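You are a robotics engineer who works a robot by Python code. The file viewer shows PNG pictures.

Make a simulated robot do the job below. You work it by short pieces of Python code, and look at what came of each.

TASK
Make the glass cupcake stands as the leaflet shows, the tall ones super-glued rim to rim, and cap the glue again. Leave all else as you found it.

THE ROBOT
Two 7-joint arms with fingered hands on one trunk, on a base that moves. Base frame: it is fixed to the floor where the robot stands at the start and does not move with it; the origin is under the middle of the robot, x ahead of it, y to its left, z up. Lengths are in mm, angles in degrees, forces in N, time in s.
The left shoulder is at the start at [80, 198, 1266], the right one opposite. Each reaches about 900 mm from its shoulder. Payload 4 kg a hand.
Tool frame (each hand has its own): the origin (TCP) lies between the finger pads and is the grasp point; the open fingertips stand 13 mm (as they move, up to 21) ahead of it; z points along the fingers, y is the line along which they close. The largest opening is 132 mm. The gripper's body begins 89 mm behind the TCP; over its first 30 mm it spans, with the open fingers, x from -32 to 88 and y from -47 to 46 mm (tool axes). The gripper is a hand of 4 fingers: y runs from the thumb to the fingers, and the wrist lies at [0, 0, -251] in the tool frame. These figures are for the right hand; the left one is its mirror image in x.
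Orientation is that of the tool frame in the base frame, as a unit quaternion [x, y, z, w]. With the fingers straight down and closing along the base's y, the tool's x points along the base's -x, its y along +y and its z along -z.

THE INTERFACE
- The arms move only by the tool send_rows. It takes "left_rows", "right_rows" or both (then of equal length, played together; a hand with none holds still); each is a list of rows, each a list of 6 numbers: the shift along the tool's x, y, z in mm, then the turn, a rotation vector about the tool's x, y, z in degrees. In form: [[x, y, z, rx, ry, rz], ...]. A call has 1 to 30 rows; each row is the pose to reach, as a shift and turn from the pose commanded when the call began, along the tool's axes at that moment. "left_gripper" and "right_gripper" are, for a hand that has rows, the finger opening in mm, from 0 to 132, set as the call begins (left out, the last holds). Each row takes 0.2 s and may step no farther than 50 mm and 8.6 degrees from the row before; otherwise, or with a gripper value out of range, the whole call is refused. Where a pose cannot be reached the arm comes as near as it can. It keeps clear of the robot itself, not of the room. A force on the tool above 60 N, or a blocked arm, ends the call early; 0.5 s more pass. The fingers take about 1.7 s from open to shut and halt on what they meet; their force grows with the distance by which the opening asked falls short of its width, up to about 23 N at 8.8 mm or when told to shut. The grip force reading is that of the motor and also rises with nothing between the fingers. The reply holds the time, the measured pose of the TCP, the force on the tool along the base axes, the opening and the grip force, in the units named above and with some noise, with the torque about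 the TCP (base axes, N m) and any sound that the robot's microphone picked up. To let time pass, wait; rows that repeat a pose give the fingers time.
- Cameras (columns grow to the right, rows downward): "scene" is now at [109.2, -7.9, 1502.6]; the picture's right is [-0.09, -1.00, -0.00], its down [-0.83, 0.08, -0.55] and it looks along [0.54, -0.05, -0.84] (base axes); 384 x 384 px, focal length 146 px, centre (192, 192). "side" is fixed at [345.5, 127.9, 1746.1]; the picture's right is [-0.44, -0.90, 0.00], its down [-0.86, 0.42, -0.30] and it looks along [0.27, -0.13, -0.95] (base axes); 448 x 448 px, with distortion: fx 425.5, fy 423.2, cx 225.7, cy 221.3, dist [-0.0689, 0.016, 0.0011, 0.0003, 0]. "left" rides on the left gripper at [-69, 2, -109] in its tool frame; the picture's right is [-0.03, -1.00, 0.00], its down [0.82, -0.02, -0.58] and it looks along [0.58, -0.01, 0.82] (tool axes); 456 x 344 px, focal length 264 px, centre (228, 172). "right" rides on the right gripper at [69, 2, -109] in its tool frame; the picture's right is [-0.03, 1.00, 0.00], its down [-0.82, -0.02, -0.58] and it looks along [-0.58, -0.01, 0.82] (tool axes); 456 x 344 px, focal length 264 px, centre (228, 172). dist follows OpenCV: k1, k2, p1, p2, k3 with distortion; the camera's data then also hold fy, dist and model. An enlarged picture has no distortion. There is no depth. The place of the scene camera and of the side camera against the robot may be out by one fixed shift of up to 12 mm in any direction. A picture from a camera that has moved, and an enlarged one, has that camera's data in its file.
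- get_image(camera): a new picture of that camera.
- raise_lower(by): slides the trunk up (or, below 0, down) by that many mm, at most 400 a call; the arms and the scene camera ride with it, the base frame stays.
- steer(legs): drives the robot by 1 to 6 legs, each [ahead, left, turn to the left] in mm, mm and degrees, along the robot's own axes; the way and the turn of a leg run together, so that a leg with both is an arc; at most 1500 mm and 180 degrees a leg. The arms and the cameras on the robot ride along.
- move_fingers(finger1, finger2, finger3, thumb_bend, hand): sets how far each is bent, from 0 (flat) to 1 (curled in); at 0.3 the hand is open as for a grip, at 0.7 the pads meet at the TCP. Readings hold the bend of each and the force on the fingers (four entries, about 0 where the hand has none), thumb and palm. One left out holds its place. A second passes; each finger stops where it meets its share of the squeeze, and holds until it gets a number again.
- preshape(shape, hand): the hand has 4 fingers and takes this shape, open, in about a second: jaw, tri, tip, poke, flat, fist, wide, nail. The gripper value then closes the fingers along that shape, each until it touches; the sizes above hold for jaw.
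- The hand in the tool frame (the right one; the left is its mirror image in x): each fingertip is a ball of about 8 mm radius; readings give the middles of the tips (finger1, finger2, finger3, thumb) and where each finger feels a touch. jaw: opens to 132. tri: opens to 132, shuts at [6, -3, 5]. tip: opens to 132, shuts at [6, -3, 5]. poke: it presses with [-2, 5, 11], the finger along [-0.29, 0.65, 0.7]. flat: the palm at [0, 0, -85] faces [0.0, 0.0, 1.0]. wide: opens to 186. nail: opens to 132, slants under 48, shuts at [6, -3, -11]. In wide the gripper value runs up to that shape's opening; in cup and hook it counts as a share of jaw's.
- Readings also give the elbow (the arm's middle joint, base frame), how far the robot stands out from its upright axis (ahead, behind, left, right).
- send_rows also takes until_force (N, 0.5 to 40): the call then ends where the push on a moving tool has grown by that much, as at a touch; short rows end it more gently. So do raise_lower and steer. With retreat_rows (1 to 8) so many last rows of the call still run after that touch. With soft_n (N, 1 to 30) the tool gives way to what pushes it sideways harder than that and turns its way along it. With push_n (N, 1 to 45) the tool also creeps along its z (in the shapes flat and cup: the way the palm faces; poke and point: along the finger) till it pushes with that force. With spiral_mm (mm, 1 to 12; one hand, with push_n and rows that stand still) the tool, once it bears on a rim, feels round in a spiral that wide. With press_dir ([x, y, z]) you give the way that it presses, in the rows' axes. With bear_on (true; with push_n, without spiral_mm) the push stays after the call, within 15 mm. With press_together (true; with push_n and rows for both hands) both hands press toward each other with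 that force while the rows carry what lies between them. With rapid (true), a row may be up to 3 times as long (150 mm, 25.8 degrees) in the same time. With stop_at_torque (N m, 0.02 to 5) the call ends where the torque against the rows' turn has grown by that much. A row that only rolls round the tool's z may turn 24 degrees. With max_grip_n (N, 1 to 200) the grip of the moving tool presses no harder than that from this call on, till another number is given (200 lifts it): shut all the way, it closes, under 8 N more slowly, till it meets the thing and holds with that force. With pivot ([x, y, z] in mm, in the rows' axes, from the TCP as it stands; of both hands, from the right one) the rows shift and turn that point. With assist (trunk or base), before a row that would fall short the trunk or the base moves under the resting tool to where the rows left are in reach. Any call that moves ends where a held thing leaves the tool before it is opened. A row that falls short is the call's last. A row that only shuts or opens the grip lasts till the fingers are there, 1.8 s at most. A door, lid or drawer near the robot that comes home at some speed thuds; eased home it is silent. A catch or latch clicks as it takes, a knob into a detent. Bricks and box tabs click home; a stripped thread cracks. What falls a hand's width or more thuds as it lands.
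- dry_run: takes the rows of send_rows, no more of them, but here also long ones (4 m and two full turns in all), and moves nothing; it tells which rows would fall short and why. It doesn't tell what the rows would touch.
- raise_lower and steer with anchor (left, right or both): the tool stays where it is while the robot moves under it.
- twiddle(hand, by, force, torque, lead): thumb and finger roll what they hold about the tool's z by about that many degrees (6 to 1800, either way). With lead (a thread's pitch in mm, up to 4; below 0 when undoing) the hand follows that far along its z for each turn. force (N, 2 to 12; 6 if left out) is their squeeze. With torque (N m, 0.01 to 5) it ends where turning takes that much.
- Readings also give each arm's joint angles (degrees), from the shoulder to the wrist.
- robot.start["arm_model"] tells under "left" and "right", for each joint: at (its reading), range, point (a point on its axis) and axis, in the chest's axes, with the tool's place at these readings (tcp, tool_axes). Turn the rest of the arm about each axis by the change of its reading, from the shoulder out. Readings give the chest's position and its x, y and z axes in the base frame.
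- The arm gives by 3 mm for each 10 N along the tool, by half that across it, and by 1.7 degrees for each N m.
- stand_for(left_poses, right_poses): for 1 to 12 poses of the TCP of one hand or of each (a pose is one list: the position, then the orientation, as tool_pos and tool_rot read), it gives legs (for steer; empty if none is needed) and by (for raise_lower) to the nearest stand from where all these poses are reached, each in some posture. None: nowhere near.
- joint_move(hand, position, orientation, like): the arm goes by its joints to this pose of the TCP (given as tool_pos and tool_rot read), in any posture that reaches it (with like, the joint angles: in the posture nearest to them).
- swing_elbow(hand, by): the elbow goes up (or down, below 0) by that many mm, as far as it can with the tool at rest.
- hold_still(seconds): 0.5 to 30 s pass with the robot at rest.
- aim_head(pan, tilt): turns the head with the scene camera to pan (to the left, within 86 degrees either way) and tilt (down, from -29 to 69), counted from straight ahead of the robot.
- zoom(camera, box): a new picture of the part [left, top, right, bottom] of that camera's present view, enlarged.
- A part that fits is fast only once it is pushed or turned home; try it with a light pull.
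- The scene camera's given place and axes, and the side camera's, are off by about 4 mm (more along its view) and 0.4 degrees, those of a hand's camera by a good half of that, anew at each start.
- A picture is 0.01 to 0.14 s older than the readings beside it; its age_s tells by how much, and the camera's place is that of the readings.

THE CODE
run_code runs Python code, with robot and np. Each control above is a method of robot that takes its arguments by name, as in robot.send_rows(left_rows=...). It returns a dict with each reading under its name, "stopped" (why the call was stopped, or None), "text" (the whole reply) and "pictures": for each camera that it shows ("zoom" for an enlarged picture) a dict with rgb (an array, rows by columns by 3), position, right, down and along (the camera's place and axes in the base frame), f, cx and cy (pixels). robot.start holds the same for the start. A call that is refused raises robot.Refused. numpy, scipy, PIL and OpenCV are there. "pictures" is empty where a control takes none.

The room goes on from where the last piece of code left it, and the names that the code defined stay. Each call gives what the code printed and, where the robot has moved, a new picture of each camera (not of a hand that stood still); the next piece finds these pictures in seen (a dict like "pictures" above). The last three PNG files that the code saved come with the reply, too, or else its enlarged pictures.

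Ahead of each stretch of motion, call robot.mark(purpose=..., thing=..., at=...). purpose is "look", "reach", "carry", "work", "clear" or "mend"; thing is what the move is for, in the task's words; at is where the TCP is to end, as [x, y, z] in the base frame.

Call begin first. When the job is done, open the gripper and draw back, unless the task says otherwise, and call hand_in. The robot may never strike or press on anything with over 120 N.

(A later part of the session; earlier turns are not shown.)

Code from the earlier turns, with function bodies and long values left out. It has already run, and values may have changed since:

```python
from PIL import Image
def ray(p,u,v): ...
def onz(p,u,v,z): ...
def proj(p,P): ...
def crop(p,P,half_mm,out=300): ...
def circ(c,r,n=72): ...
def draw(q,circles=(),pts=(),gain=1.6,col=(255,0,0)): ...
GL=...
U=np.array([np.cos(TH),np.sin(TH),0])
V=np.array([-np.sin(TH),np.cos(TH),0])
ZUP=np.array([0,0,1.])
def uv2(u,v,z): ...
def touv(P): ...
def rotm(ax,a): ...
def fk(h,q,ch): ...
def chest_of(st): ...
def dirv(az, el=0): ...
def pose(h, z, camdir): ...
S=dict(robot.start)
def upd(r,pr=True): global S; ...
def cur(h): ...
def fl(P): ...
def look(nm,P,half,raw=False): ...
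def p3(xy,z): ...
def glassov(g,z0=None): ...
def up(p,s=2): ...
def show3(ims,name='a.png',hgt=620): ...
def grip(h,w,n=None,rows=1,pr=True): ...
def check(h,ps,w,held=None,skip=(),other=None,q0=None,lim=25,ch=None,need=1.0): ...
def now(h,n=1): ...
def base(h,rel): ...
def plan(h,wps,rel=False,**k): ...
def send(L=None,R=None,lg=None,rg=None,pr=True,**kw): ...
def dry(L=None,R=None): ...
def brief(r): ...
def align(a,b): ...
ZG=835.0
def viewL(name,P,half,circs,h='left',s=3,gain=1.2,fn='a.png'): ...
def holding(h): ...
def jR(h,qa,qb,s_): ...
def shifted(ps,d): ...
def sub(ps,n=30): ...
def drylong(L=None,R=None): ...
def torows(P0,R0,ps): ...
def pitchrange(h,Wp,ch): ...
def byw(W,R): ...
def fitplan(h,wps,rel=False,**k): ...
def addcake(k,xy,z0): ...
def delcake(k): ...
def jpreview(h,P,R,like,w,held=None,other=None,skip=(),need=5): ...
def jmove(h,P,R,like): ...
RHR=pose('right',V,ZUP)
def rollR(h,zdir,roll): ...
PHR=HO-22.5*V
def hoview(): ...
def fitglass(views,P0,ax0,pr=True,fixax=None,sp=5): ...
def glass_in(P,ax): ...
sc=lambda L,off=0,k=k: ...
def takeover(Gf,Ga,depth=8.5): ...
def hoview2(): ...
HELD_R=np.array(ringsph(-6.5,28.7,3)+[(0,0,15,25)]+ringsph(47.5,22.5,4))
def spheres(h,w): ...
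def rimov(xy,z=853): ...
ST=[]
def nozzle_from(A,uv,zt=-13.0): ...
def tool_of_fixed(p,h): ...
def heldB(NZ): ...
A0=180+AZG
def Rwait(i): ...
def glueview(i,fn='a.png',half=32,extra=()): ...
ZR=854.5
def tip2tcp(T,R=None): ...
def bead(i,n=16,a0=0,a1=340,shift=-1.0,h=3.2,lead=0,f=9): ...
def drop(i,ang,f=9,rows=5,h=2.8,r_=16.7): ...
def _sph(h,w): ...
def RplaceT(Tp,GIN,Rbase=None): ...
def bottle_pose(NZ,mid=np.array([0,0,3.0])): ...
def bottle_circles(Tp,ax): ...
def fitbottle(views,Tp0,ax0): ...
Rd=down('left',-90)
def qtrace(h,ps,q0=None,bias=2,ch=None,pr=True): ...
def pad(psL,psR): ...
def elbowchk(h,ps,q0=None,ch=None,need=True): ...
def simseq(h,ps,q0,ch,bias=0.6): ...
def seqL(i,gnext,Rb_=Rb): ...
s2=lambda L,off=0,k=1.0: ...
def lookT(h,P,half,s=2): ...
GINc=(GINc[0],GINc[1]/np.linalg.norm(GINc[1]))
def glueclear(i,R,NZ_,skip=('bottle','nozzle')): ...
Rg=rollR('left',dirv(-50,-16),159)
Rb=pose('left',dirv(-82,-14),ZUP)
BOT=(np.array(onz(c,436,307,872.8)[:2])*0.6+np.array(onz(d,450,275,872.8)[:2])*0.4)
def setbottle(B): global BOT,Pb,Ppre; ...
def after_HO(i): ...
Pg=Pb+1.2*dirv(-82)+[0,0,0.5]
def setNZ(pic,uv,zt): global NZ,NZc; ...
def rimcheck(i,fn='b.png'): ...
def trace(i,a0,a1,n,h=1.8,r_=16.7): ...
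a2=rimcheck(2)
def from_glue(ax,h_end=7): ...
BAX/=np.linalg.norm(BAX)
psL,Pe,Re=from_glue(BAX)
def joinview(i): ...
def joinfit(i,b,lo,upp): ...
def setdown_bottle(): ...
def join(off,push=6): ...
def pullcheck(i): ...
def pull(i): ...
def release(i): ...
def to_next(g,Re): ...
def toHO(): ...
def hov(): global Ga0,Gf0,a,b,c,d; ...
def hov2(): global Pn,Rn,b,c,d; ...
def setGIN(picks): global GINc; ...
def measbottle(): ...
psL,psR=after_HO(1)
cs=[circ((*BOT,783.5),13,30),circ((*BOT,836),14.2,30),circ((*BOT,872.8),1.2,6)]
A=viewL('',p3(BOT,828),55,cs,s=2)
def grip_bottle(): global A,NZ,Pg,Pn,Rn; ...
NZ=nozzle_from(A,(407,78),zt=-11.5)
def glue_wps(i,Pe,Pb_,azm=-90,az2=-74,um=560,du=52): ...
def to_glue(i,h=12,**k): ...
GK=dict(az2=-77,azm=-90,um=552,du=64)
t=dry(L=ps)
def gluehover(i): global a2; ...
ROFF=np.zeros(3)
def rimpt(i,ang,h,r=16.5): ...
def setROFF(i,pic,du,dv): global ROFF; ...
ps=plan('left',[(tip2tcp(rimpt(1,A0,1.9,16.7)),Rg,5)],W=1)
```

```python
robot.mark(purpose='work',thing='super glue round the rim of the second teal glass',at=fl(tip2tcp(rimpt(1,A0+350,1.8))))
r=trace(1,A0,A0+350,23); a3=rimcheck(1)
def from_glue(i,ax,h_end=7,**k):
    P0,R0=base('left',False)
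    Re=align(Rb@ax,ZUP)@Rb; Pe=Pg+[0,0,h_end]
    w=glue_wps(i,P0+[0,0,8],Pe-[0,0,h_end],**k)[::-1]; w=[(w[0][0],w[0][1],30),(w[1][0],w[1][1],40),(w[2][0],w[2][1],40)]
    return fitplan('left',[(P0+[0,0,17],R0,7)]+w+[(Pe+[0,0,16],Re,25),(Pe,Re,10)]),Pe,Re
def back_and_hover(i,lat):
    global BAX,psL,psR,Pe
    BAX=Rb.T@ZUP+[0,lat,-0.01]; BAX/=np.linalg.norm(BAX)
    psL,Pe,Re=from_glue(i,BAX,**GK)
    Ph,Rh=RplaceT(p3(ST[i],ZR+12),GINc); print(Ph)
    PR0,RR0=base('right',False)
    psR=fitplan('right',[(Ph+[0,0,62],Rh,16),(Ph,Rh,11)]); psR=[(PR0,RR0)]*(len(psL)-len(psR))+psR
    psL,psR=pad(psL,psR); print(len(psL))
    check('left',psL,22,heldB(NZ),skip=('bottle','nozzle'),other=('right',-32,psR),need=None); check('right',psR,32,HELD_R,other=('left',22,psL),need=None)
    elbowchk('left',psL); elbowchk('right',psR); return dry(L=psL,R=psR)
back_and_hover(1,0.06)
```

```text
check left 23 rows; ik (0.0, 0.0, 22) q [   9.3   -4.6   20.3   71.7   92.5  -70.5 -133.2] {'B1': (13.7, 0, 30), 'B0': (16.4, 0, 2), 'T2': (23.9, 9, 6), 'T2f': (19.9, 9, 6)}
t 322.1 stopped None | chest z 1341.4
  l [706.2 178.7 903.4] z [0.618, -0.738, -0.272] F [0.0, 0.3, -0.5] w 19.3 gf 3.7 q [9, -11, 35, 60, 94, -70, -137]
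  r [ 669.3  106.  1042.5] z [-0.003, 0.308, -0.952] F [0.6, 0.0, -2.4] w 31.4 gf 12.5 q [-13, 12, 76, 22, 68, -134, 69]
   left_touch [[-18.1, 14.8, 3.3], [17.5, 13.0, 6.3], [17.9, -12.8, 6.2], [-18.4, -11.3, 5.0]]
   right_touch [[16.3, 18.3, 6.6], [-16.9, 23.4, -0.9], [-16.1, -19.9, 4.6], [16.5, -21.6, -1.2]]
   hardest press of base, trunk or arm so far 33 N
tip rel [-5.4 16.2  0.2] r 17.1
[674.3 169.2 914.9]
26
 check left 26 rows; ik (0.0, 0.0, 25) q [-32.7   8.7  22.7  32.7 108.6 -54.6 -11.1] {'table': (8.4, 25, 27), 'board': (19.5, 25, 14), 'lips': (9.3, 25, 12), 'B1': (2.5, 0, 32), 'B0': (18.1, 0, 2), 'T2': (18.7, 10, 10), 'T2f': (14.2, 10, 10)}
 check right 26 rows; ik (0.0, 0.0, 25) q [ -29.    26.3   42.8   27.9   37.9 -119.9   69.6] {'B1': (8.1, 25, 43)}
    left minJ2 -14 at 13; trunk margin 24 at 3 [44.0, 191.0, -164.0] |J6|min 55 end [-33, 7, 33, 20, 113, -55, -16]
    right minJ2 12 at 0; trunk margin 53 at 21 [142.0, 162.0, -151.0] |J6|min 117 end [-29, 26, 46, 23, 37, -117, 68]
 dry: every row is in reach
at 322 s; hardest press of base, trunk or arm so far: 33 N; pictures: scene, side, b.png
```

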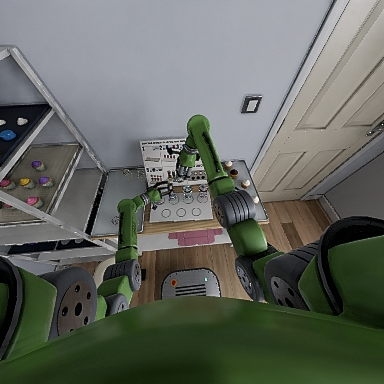

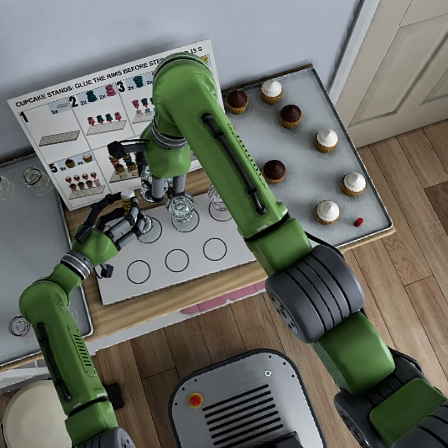

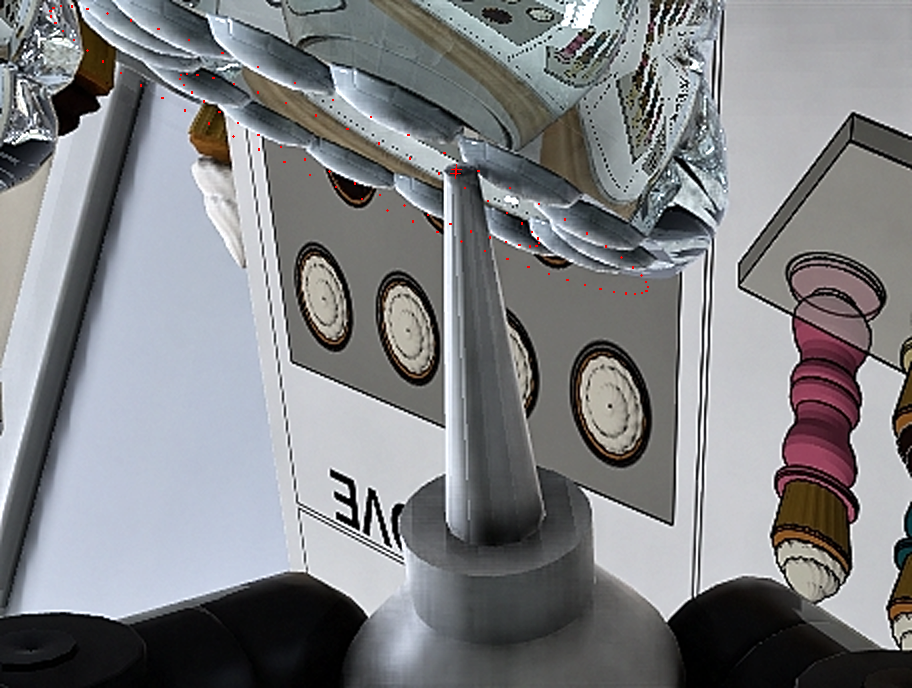

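```python
def armpts(h,q,ch):
    p,Rr,pts,axs=fk(h,q,ch); ch_=[pts[1],pts[2],pts[3],pts[4],pts[5],pts[6],p-110*Rr[:,2]]; rr=[75,72,72,55,55,45,40]
    P=[];R_=[]
    for j in range(6):
        for t in np.linspace(0,1,5): P.append(ch_[j]+(ch_[j+1]-ch_[j])*t); R_.append(rr[j]+(rr[j+1]-rr[j])*t)
    return np.array(P),np.array(R_)
def armgap(psL,psR,ch=None,qL=None,qR=None):
    ch=ch or chest_of(S); psL,psR=pad(psL,psR); QL=qtrace('left',psL,qL,bias=0.3,ch=ch,pr=False); QR=qtrace('right',psR,qR,bias=0.3,ch=ch,pr=False); out=[]
    for a_,b_ in zip(QL,QR):
        A_,ra=armpts('left',a_,ch); B_,rb=armpts('right',b_,ch); D=np.linalg.norm(A_[:,None]-B_[None],axis=2)-ra[:,None]-rb[None]; out.append((D.min(),*np.unravel_index(D.argmin(),D.shape)))
    k=int(np.argmin([o[0] for o in out])); print('    arm gap %.0f at row %d'%(out[k][0],k),out[k][1:]); return out[k][0]
t=back_and_hover(1,0.046); gp=armgap(psL,psR)
assert 'every row' in t and gp>15
robot.mark(purpose='carry',thing='glue bottle back to its place; upper teal glass over the glued rim',at=fl(Pe))
r=send(L=psL,R=psR); assert holding('left') and holding('right')
b,c,d=joinview(1)
Al,Pn,Rn=lookT('left',p3(BOT,838),55); bc=bottle_circles(Pn+Rn@NZ,Rn@BAX); Image.fromarray(draw(Al,[bc[k][::3] for k in bc],gain=1.2)).save('c.png')
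```

```text
[674.3 169.2 914.9]
26
 check left 26 rows; ik (0.0, 0.0, 25) q [-32.6   8.9  22.7  32.5 108.6 -54.9 -10.3] {'table': (8.4, 25, 27), 'board': (19.9, 25, 14), 'lips': (9.9, 25, 12), 'B1': (2.5, 0, 32), 'B0': (18.1, 0, 2), 'T2': (19.0, 10, 10), 'T2f': (14.5, 10, 10)}
 check right 26 rows; ik (0.0, 0.0, 25) q [ -29.    26.3   42.8   27.9   37.9 -119.9   69.6] {'B1': (8.1, 25, 43)}
    left minJ2 -14 at 13; trunk margin 24 at 3 [44.0, 191.0, -164.0] |J6|min 55 end [-33, 7, 33, 20, 113, -55, -16]
    right minJ2 12 at 0; trunk margin 53 at 21 [142.0, 162.0, -151.0] |J6|min 117 end [-29, 26, 46, 23, 37, -117, 68]
 dry: every row is in reach
    arm gap 89 at row 17 (np.int64(19), np.int64(29))
t 327.8 stopped None | chest z 1344.5
  l [ 527.7 -135.9  821.2] z [0.148, -0.956, -0.252] F [0.4, 0.6, -1.1] w 19.9 gf 3.9 q [-33, 8, 32, 20, 113, -55, -16]
  r [673.6 168.6 915.5] z [0.024, -0.045, -0.999] F [-0.5, -0.3, -1.0] w 31.3 gf 12.2 q [-29, 25, 47, 23, 36, -117, 68]
   left_touch [[-18.4, 15.8, 3.3], [18.0, 14.3, 6.3], [18.3, -13.1, 7.1], [-18.7, -10.0, 3.9]]
   right_touch [[16.4, 18.7, 6.0], [-17.0, 23.0, 0.1], [-16.2, -19.1, 3.8], [16.0, -21.5, -1.3]]
   hardest press of base, trunk or arm so far 33 N
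now [673.3 168.2 913.9] read [673.6 168.6 915.5] cmd [674.3 169.2 914.9]
at 328 s; hardest press of base, trunk or arm so far: 33 N; pictures: scene, right, left, side, a.png, b.png, c.png
```

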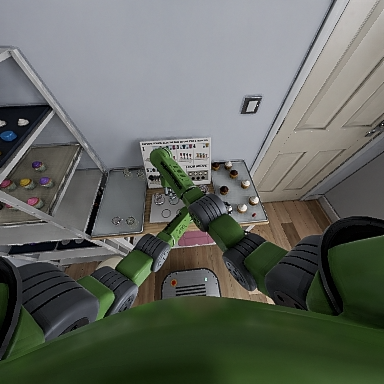

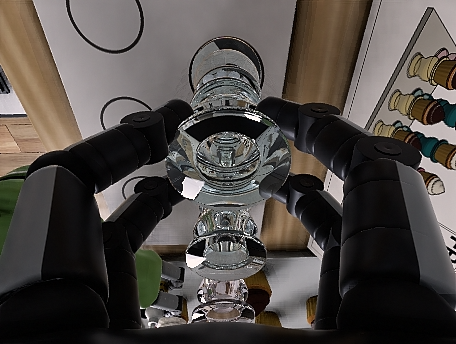

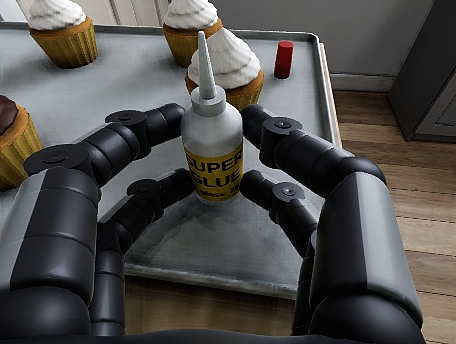

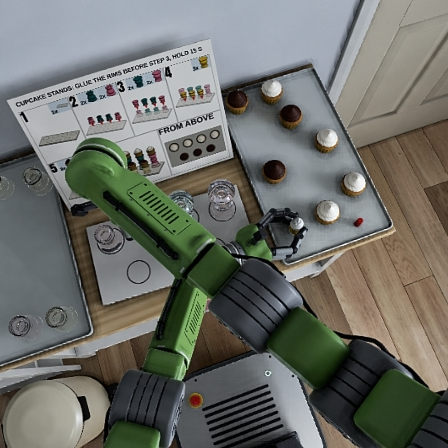

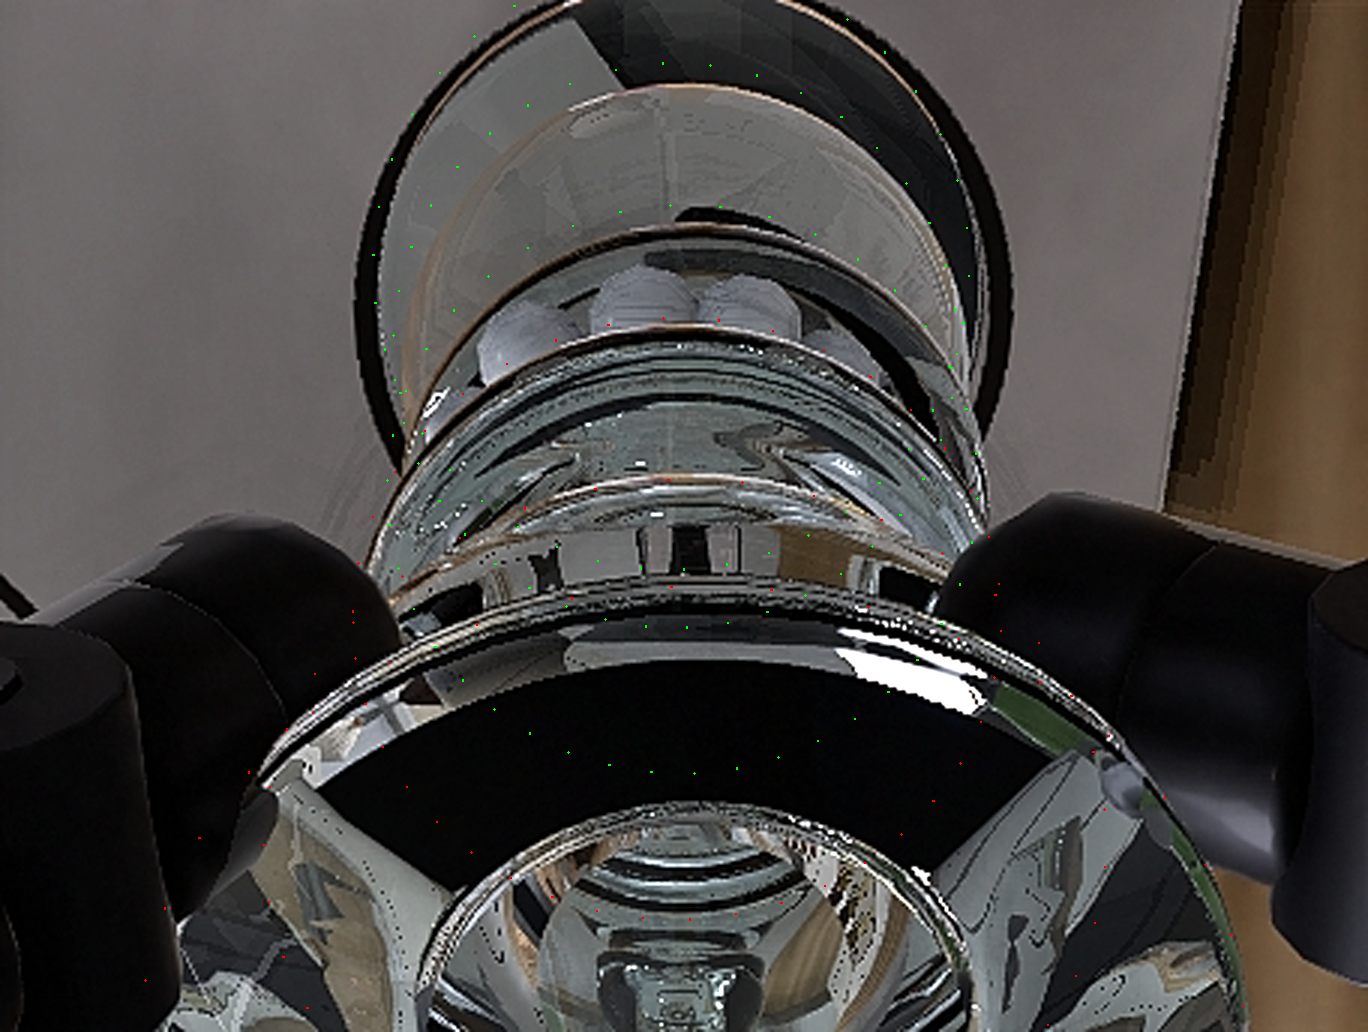

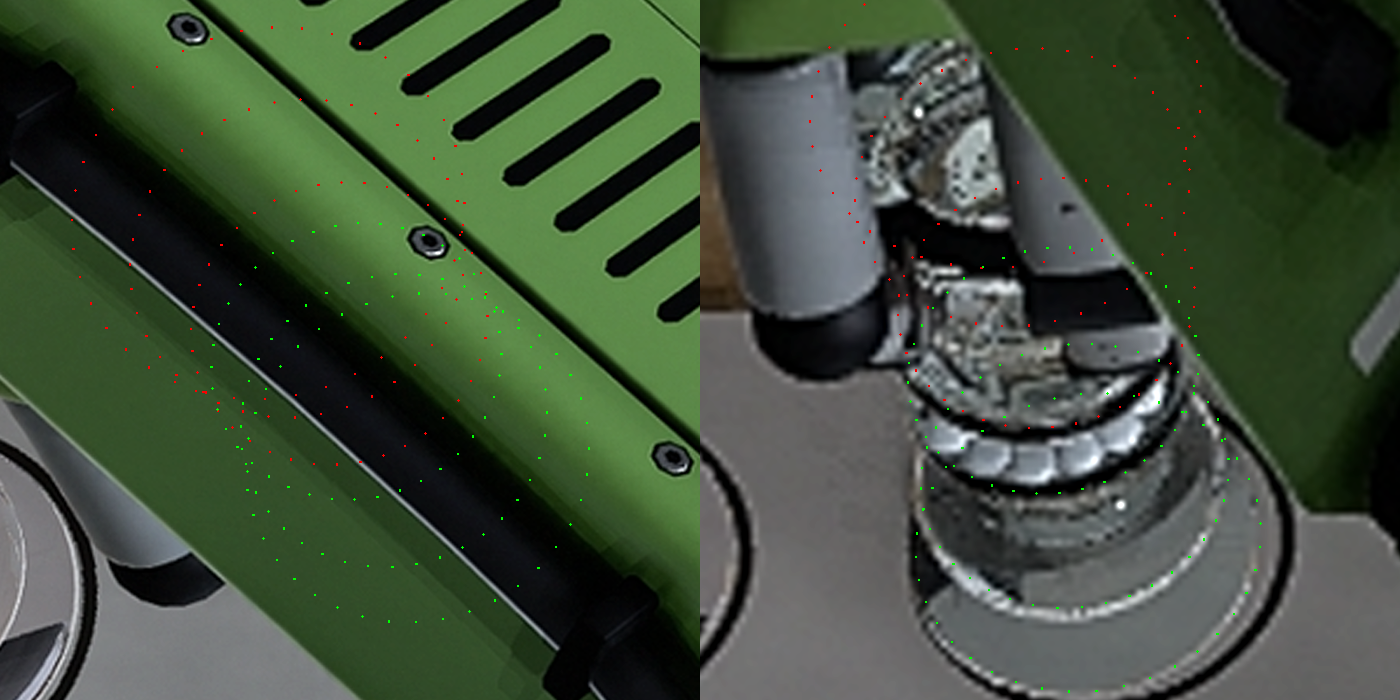

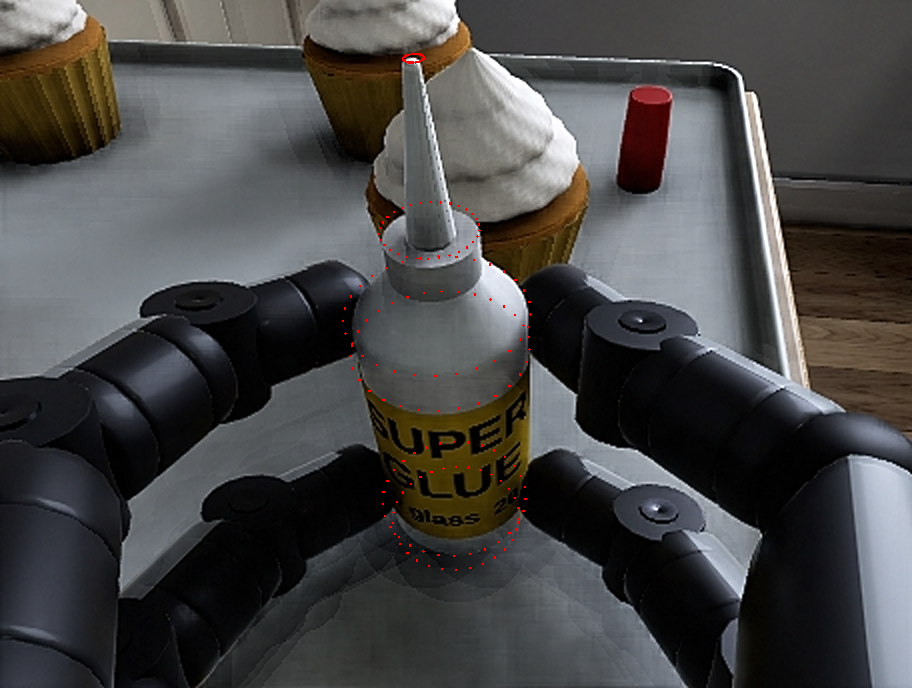

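```python
off=joinfit(1,b,{'foot':[(378,300),(415,140),(520,35),(900,65),(988,290)],'rim':[(695,222),(540,268),(860,272),(440,375),(955,380)],'belly':[(688,84)]},
 {'rim':[(685,325),(540,357),(860,370),(410,478),(965,490)],'foot':[(695,577),(410,645),(1000,648),(270,765),(1130,755),(1245,1000),(180,925)]})
assert np.linalg.norm(off[:2])<3
def setdown_bottle():
    P0,R0=base('left',False)
    robot.mark(purpose='carry',thing='glue bottle, set down',at=fl(P0-[0,0,7]))
    r=send(L=plan('left',[(P0-[0,0,12.5],R0,2.5)],W=1),until_force=2.2)
    assert r['stopped']
    robot.mark(purpose='clear',thing='glue bottle',at=S['left_tool_pos'])
    grip('left',52,pr=False)
setdown_bottle()
Al,Pn,Rn=lookT('left',p3(BOT,838),55); Image.fromarray(draw(Al,cs,gain=1.2)).save('c.png')
join(off); r=upd(robot.hold_still(seconds=17))
b,c,d=joinview(1)
```

```text
foot [677.8 167.6 792.8] axis [-0.0, 0.001, 1.0] res [ 0.5 -0.1 -1.3 -0.2  0.5  0.4  0.4  0.2  0.5  0.2 -1.1]
foot [676.1 167.3 925.4] axis [0.005, 0.007, -1.0] res [-0.   0.1  0.3  0.  -0.   0.2  0.3  0.1 -0.4 -0.4 -0.5 -0.8]
lower rim [677.8 167.7 853.1] upper rim [676.4 167.8 865.1] offset [  1.4  -0.1 -12. ]
t 329.4 stopped stopped in row 6 (left hand): the force on the tool changed by as much as was asked; the commanded pose now lies on the row's line, as far along as the tool got | chest z 1344.5
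  l [ 528.4 -134.7  814.6] z [0.146, -0.956, -0.254] F [-0.7, -0.4, 0.9] w 20.2 gf 3.9 q [-33, 10, 28, 20, 114, -56, -18]
  r [673.5 168.5 915.5] z [0.024, -0.045, -0.999] F [1.1, 0.1, -0.6] w 31.0 gf 11.7 q [-29, 25, 47, 23, 36, -117, 68]
   left_touch [[-17.8, 16.1, 2.9], [17.4, 14.2, 5.6], [19.2, -12.8, 6.5], [-18.2, -11.0, 3.9]]
   right_touch [[15.8, 18.7, 6.5], [-16.8, 22.7, -2.1], [-16.4, -19.3, 4.8], [16.3, -21.5, -3.2]]
   hardest press of base, trunk or arm so far 33 N
   stopped in row 6 (left hand) the force on the tool changed by as much as was asked; the commanded pose now lies on the row's line, as far along as the tool got
   tips [[-17.9, 33.4, 5.4], [17.9, 32.9, 5.0], [17.6, -34.0, 5.8], [-18.3, -34.7, 5.2]] ff [0.1, 0.0, 0.0, 0.0, 0.0, 0.0]
t 332.8 stopped stopped in row 8 (right hand): the force on the tool changed by as much as was asked; the commanded pose now lies on the row's line, as far along as the tool got | chest z 1344.5
  l [ 528.3 -134.7  814.5] z [0.146, -0.956, -0.254] F [-0.3, -0.3, -0.6] w 52.7 gf 0.0 q [-33, 10, 28, 20, 114, -56, -18]
  r [674.6 169.9 902.7] z [0.024, -0.045, -0.999] F [-0.7, -0.6, -0.4] w 30.9 gf 11.8 q [-29, 26, 44, 23, 35, -114, 67]
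   right_touch [[15.9, 19.1, 6.8], [-17.2, 23.8, -1.6], [-15.7, -20.1, 6.8], [16.2, -21.1, -1.8]]
   hardest press of base, trunk or arm so far 33 N
   stopped in row 8 (right hand) the force on the tool changed by as much as was asked; the commanded pose now lies on the row's line, as far along as the tool got
t 333.9 stopped None | chest z 1344.3
  l [ 527.9 -134.5  814.7] z [0.146, -0.956, -0.254] F [0.1, -0.1, 1.0] w 52.7 gf 0.0 q [-33, 11, 28, 20, 114, -56, -18]
  r [674.9 169.9 902.6] z [0.025, -0.044, -0.999] F [-2.2, 0.5, 4.7] w 30.9 gf 11.8 q [-29, 27, 44, 23, 35, -114, 66]
   left_mean force [0.11, 0.19, -0.02]
   right_mean force [-1.03, -0.12, 3.27]
   right_still pressing with 6
   right_touch [[15.7, 19.3, 7.5], [-17.5, 23.0, -1.2], [-15.1, -18.7, 6.0], [15.8, -20.9, -2.1]]
   hardest press of base, trunk or arm so far 33 N
[-0.02, 0.07, 0.0] [[18.1, 21.6, 3.8], [-18.4, 20.8, 3.6], [-18.3, -20.0, 5.0], [18.0, -22.2, 3.4]]
t 350.9 stopped None | chest z 1344.2
  l [ 528.  -134.6  814.8] z [0.146, -0.956, -0.254] F [0.0, -0.6, 0.1] w 52.7 gf 0.1 q [-33, 10, 28, 20, 114, -56, -18]
  r [675.  169.8 902.5] z [0.025, -0.044, -0.999] F [-1.2, -0.4, 4.0] w 31.1 gf 12.0 q [-29, 27, 44, 23, 34, -114, 66]
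   left_mean force [0.04, -0.01, -0.05]
   right_mean force [-1.43, 0.3, 4.72]
   right_still pressing with 6
   right_touch [[15.5, 19.4, 7.1], [-17.5, 21.7, -0.7], [-15.2, -18.5, 6.4], [15.0, -20.5, -2.7]]
   hardest press of base, trunk or arm so far 33 N
now [676.5 167.7 901. ] read [675.  169.8 902.5] cmd None
at 351 s; hardest press of base, trunk or arm so far: 33 N; pictures: scene, right, left, side, c.png, a.png, b.png
```

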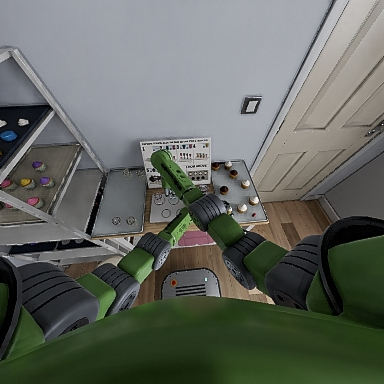

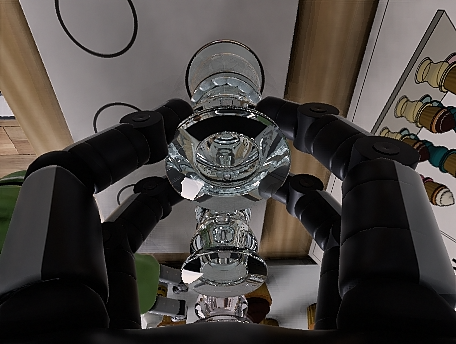

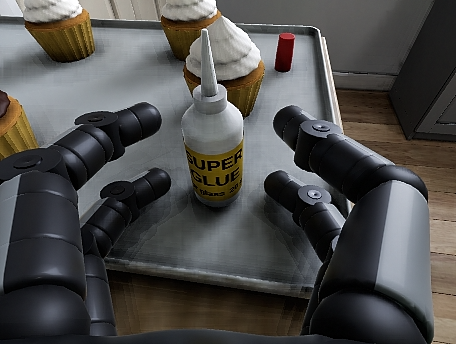

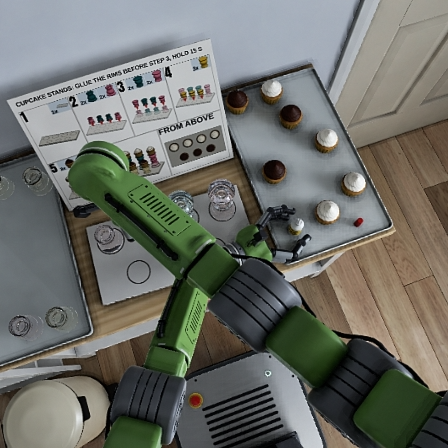

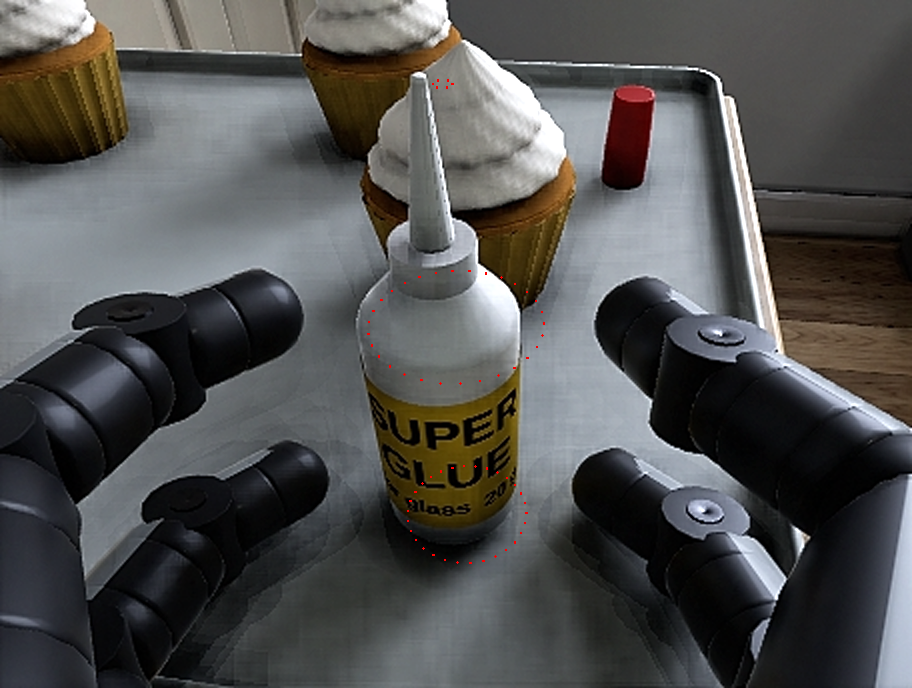

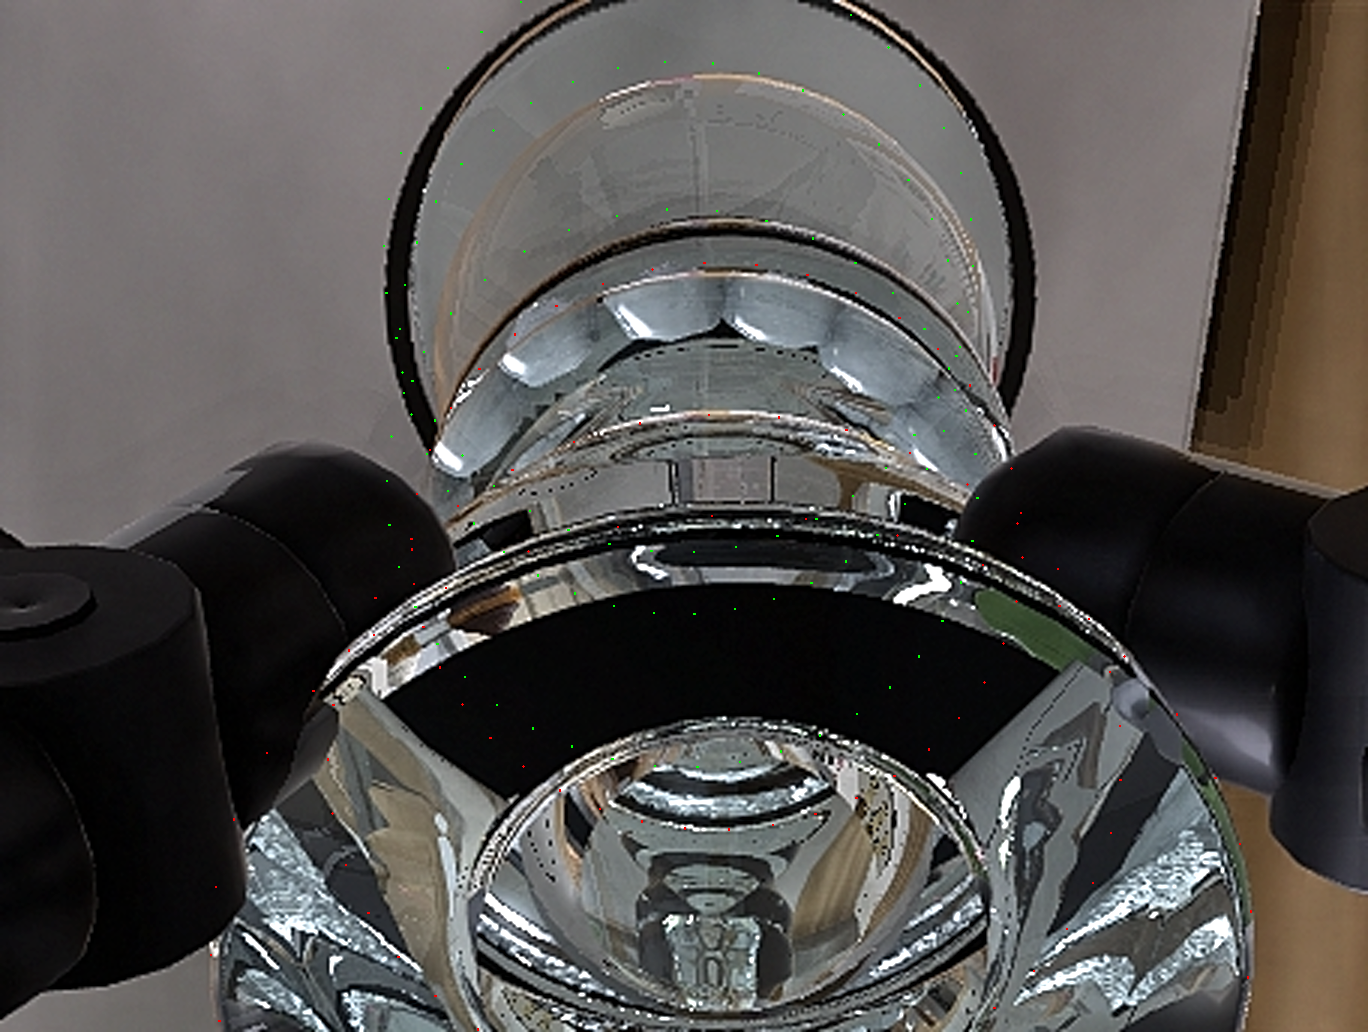

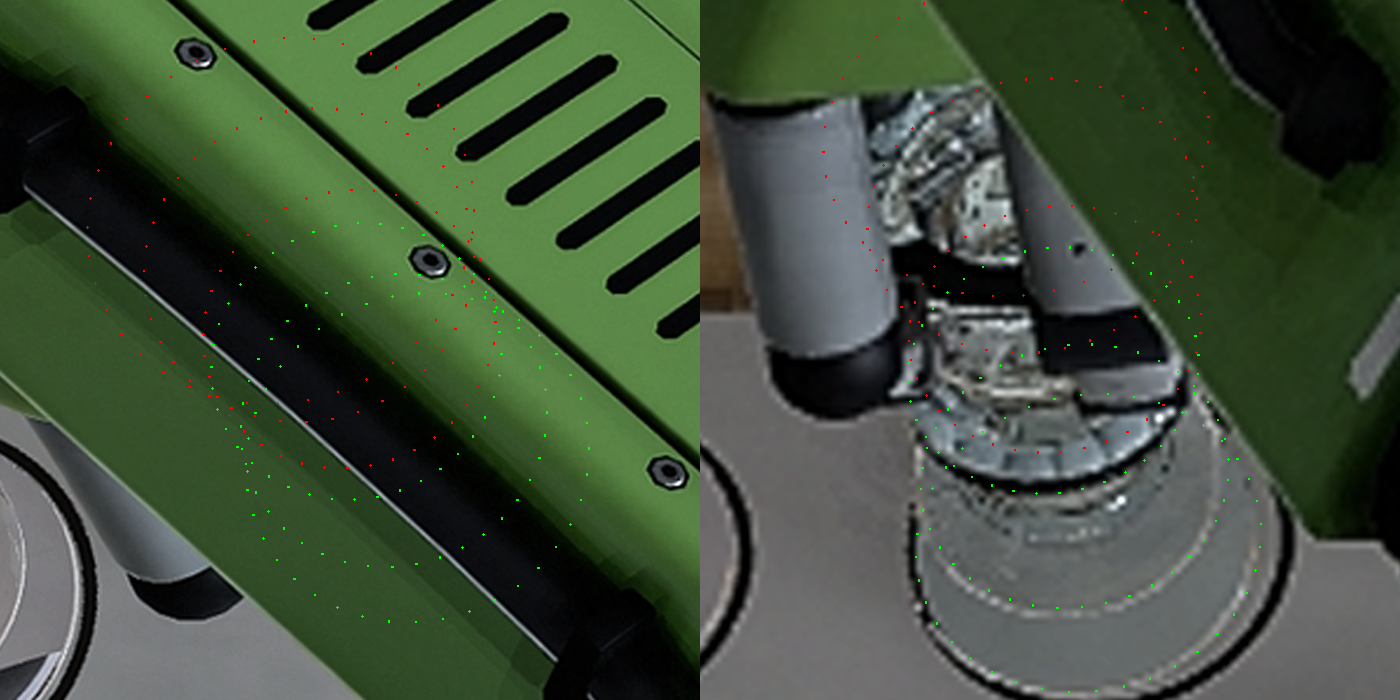

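```python
Image.fromarray(draw(up(look('right',p3(ST[1],ZR),25),2),gain=1.4)).save('c.png')
ok=pull(1)
b1=up(look('right',p3(ST[1],ZR),25),2); Image.fromarray(draw(b1,gain=1.4)).save('b.png')
assert ok
release(1)
setbottle(onz(Al,419,76,872.8)[:2]*0+BOT+2.8*U[:2]-0.5*V[:2])
g=GL['Pf']+[1,2]
def to_next(g,Re):
    PL0,RL0=base('left',False); PR0,RR0=base('right',False); zl=RL0[:,2]; Pq=p3(g,ZG)-33*Re[:,2]
    psL=fitplan('left',[(PL0-30*zl+[0,0,6],RL0,14),(PL0-70*zl+[0,0,24],pose('left',dirv(-86,-16),ZUP),30),(uv2(515,120,880),pose('left',dirv(-97,-28),ZUP),42),(uv2(548,330,912),pose('left',dirv(-104,-46),ZUP),44),(uv2(560,470,920),pose('left',dirv(-100,-72),ZUP),44),(Pq+[0,0,25],Re,40),(Pq,Re,14)])
    psR=fitplan('right',[(PR0+[0,0,42],RR0,9),(PR0+[0,0,90]-20*V,RR0,14),(PHR-45*V,RHR,24)])
    return pad(psL,psR)
psL,psR=to_next(g,Rd)
check('left',psL,52,other=('right',66,psR),need=None); check('right',psR,66,other=('left',52,psL),need=None)
Q,m=elbowchk('left',psL,need=False); print(np.round(m)); elbowchk('right',psR,need=False); armgap(psL,psR); t=dry(L=psL,R=psR)
```

```text
t 352.4 stopped None | chest z 1345.1
  l [ 528.5 -134.7  814.5] z [0.146, -0.956, -0.254] F [-0.1, -0.7, 0.6] w 52.7 gf 0.1 q [-33, 10, 28, 20, 114, -56, -18]
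  r [674.7 170.2 903.5] z [0.027, -0.045, -0.999] F [0.7, -0.8, -2.9] w 31.1 gf 11.7 q [-29, 26, 45, 23, 35, -114, 67]
   left_mean force [0.14, 0.0, -0.06]
   right_mean force [-0.33, -0.16, -2.82]
   right_touch [[15.6, 19.1, 7.3], [-17.1, 22.6, -0.4], [-16.1, -19.3, 6.1], [15.1, -20.3, -3.3]]
   hardest press of base, trunk or arm so far 33 N
pull [-0.33, -0.16, -2.82] [-0.3  0.4  1. ]
t 353.8 stopped stopped in row 4 (right hand): the force on the tool changed by as much as was asked; the commanded pose now lies on the row's line, as far along as the tool got | chest z 1345.1
  l [ 528.3 -134.7  814.5] z [0.146, -0.956, -0.254] F [0.1, -0.6, -0.2] w 52.7 gf 0.1 q [-33, 10, 28, 20, 114, -56, -18]
  r [675.1 169.8 900.6] z [0.027, -0.045, -0.999] F [-0.2, -1.0, -1.1] w 31.4 gf 11.9 q [-29, 26, 44, 23, 35, -114, 67]
   right_touch [[16.4, 19.4, 7.6], [-16.8, 22.1, 0.1], [-14.8, -18.9, 6.8], [15.9, -20.2, -3.0]]
   hardest press of base, trunk or arm so far 33 N
   stopped in row 4 (right hand) the force on the tool changed by as much as was asked; the commanded pose now lies on the row's line, as far along as the tool got
t 355.2 stopped None | chest z 1345.1
  l [ 528.3 -134.6  814.5] z [0.146, -0.956, -0.254] F [0.3, 0.6, -0.5] w 52.7 gf 0.0 q [-33, 10, 28, 20, 114, -56, -18]
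  r [675.3 170.  900.8] z [0.027, -0.045, -0.999] F [0.1, 0.7, -0.1] w 66.0 gf 0.0 q [-29, 26, 44, 23, 35, -114, 67]
   left_mean force [-0.13, 0.06, -0.02]
   right_mean force [-0.42, -0.11, -0.33]
   hardest press of base, trunk or arm so far 33 N
   tips [[18.5, 41.4, 4.5], [-18.1, 40.4, 4.9], [-18.2, -40.7, 5.2], [18.4, -41.3, 5.1]] ff [0.1, 0.0, 0.0, 0.1, 0.1, 0.0]
   left cmd [ 528.8 -135.5  814.3] meas-cmd [-0.5  0.9  0.2] rot [0.07, -0.0, 0.01]
   right cmd [675.5 169.6 902. ] meas-cmd [-0.2  0.4 -1.2] rot [-0.04, -0.02, -0.03]
 check left 22 rows; ik (0.0, 0.0, 21) q [  25.1  -14.8   60.    57.3   45.8 -128.1   20.5] {'table': (4.3, 0, 10), 'board': (14.1, 0, 14), 'lips': (3.6, 0, 12), 'Pf': (15.8, 21, 0), 'bottle': (7.4, 0, 5), 'nozzle': (16.3, 0, 5), 'otherhand': (10.9, 5, 25)}
 check right 22 rows; ik (0.0, 0.0, 21) q [  15.9    0.9   52.7   26.8  136.8 -133.6   39.4] {'T1': (9.2, 1, 5), 'T1f': (4.7, 1, 5), 'otherhand': (10.9, 5, 11)}
    left minJ2 -20 at 8; trunk margin -2 at 19 [29.0, 175.0, -159.0] |J6|min 56 end [25, -19, 70, 48, 42, -122, 17]
[50. 51. 51. 50. 47. 41. 33. 25. 19. 16. 16. 19. 24. 25. 23. 20. 14.  5. -1. -2. -1. -1.]
    right minJ2 -7 at 16; trunk margin 36 at 17 [60.0, 194.0, -167.0] |J6|min 114 end [16, 1, 59, 17, 136, -133, 36]
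    arm gap 70 at row 6 (np.int64(19), np.int64(29))
 dry: every row is in reach
at 355 s; hardest press of base, trunk or arm so far: 33 N; pictures: scene, right, side, c.png, b.png
```

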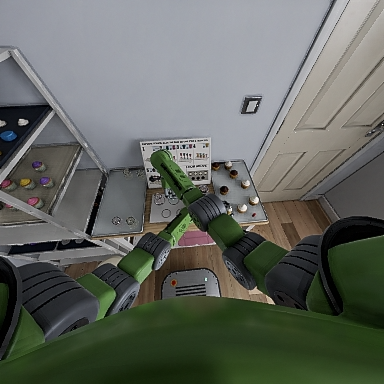

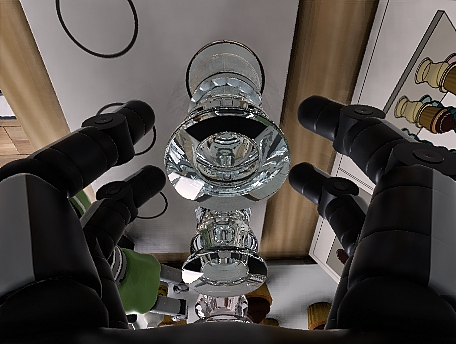

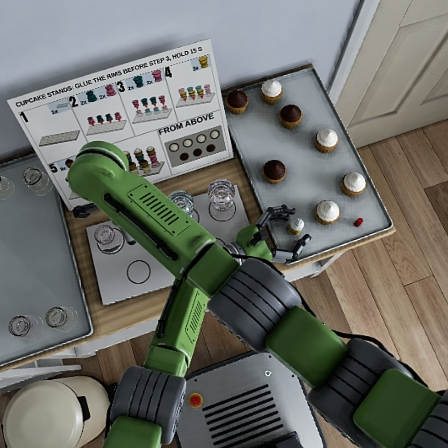

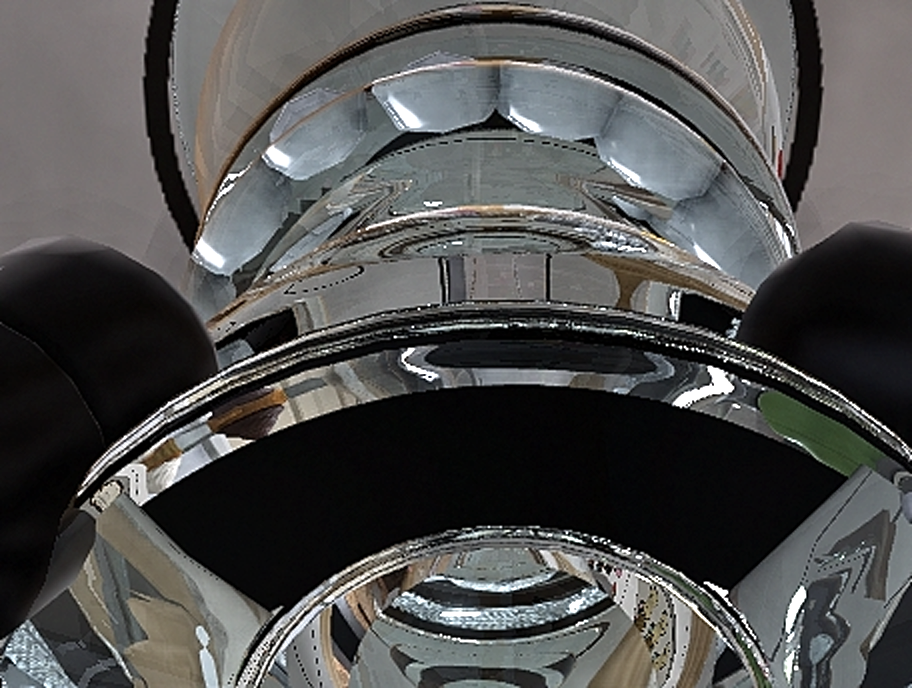

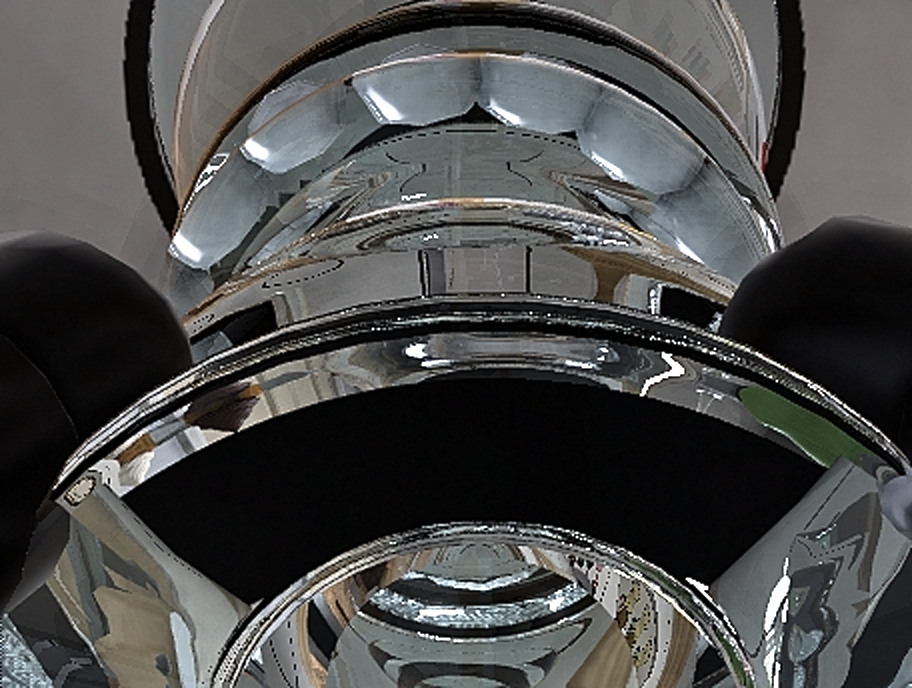

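```python
Rd7=rotm(V,np.radians(7))@Rd; print(np.round(touv(Rd7[:,2]),2))
def to_next(g,Re):
    PL0,RL0=base('left',False); PR0,RR0=base('right',False); zl=RL0[:,2]; Pq=p3(g,ZG)-33*Re[:,2]
    psL=fitplan('left',[(PL0-30*zl+[0,0,7],RL0,13),(PL0-70*zl+[0,0,24],pose('left',dirv(-82,-16),ZUP),24),(uv2(515,120,880),pose('left',dirv(-96,-28),ZUP),40),(uv2(552,330,912),pose('left',dirv(-104,-46),ZUP),44),(uv2(560,470,920),pose('left',dirv(-112,-70),ZUP),44),(Pq+[0,0,25],Re,40),(Pq,Re,14)])
    psR=fitplan('right',[(PR0+[0,0,42],RR0,11),(PR0+[0,0,90]-20*V,RR0,18),(PHR-45*V,RHR,24)])
    return pad(psL,psR)
psL,psR=to_next(g,Rd7)
check('left',psL,52,other=('right',66,psR),need=3); check('right',psR,66,other=('left',52,psL),need=3)
Q,m=elbowchk('left',psL,need=False); print(np.round(m)); elbowchk('right',psR); armgap(psL,psR); t=dry(L=psL,R=psR)
assert m.min()>10 and 'every row' in t
robot.mark(purpose='reach',thing='last pink glass for the top of a stand',at=fl(psL[-1][0]))
r=send(L=psL,R=psR,lg=52)
A=viewL('',p3(g,825),50,glassov(g),s=2)
Cc=p3(ST[2],860)
c=crop(look('side',Cc,150),Cc,150,800); d=crop(look('scene',Cc,150),Cc,150,800)
show3([draw(x,gain=1.3) for x in (c,d)],'b.png',800)
```

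```text
[-0.1  0.  -1. ]
 check left 24 rows; ik (0.0, 0.0, 23) q [  23.2   -8.    60.3   46.8   46.6 -133.7   25.4] {'table': (4.3, 0, 10), 'board': (14.1, 0, 14), 'lips': (3.6, 0, 12), 'Pf': (15.0, 23, 5), 'bottle': (7.4, 0, 5), 'nozzle': (16.1, 1, 5)}
 check right 24 rows; ik (0.0, 0.0, 23) q [  15.9    1.3   50.2   30.1  137.1 -133.7   40.7] {'T1': (9.2, 1, 5), 'T1f': (4.7, 1, 5)}
    left minJ2 -21 at 8; trunk margin 15 at 10 [24.0, 195.0, -159.0] |J6|min 56 end [23, -10, 66, 40, 44, -130, 23]
[50. 51. 51. 51. 48. 44. 36. 29. 22. 17. 15. 17. 21. 28. 33. 35. 36. 33. 27. 23. 22. 22. 24. 24.]
    right minJ2 -7 at 14; trunk margin 36 at 15 [60.0, 194.0, -167.0] |J6|min 114 end [16, 1, 59, 17, 136, -133, 36]
    arm gap 85 at row 0 (np.int64(9), np.int64(11))
 dry: every row is in reach
t 360.5 stopped None | chest z 1342.3
  l [591.5 492.6 867. ] z [-0.122, -0.001, -0.993] F [0.0, 1.3, 0.3] w 52.7 gf 0.0 q [23, -12, 71, 36, 42, -127, 22]
  r [ 608.7   46.6 1019. ] z [-0.001, 1.0, -0.003] F [0.5, -0.2, -0.9] w 65.8 gf 0.1 q [16, -1, 61, 18, 136, -133, 36]
   hardest press of base, trunk or arm so far 33 N
at 360 s; hardest press of base, trunk or arm so far: 33 N; pictures: scene, right, left, side, a.png, b.png
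```

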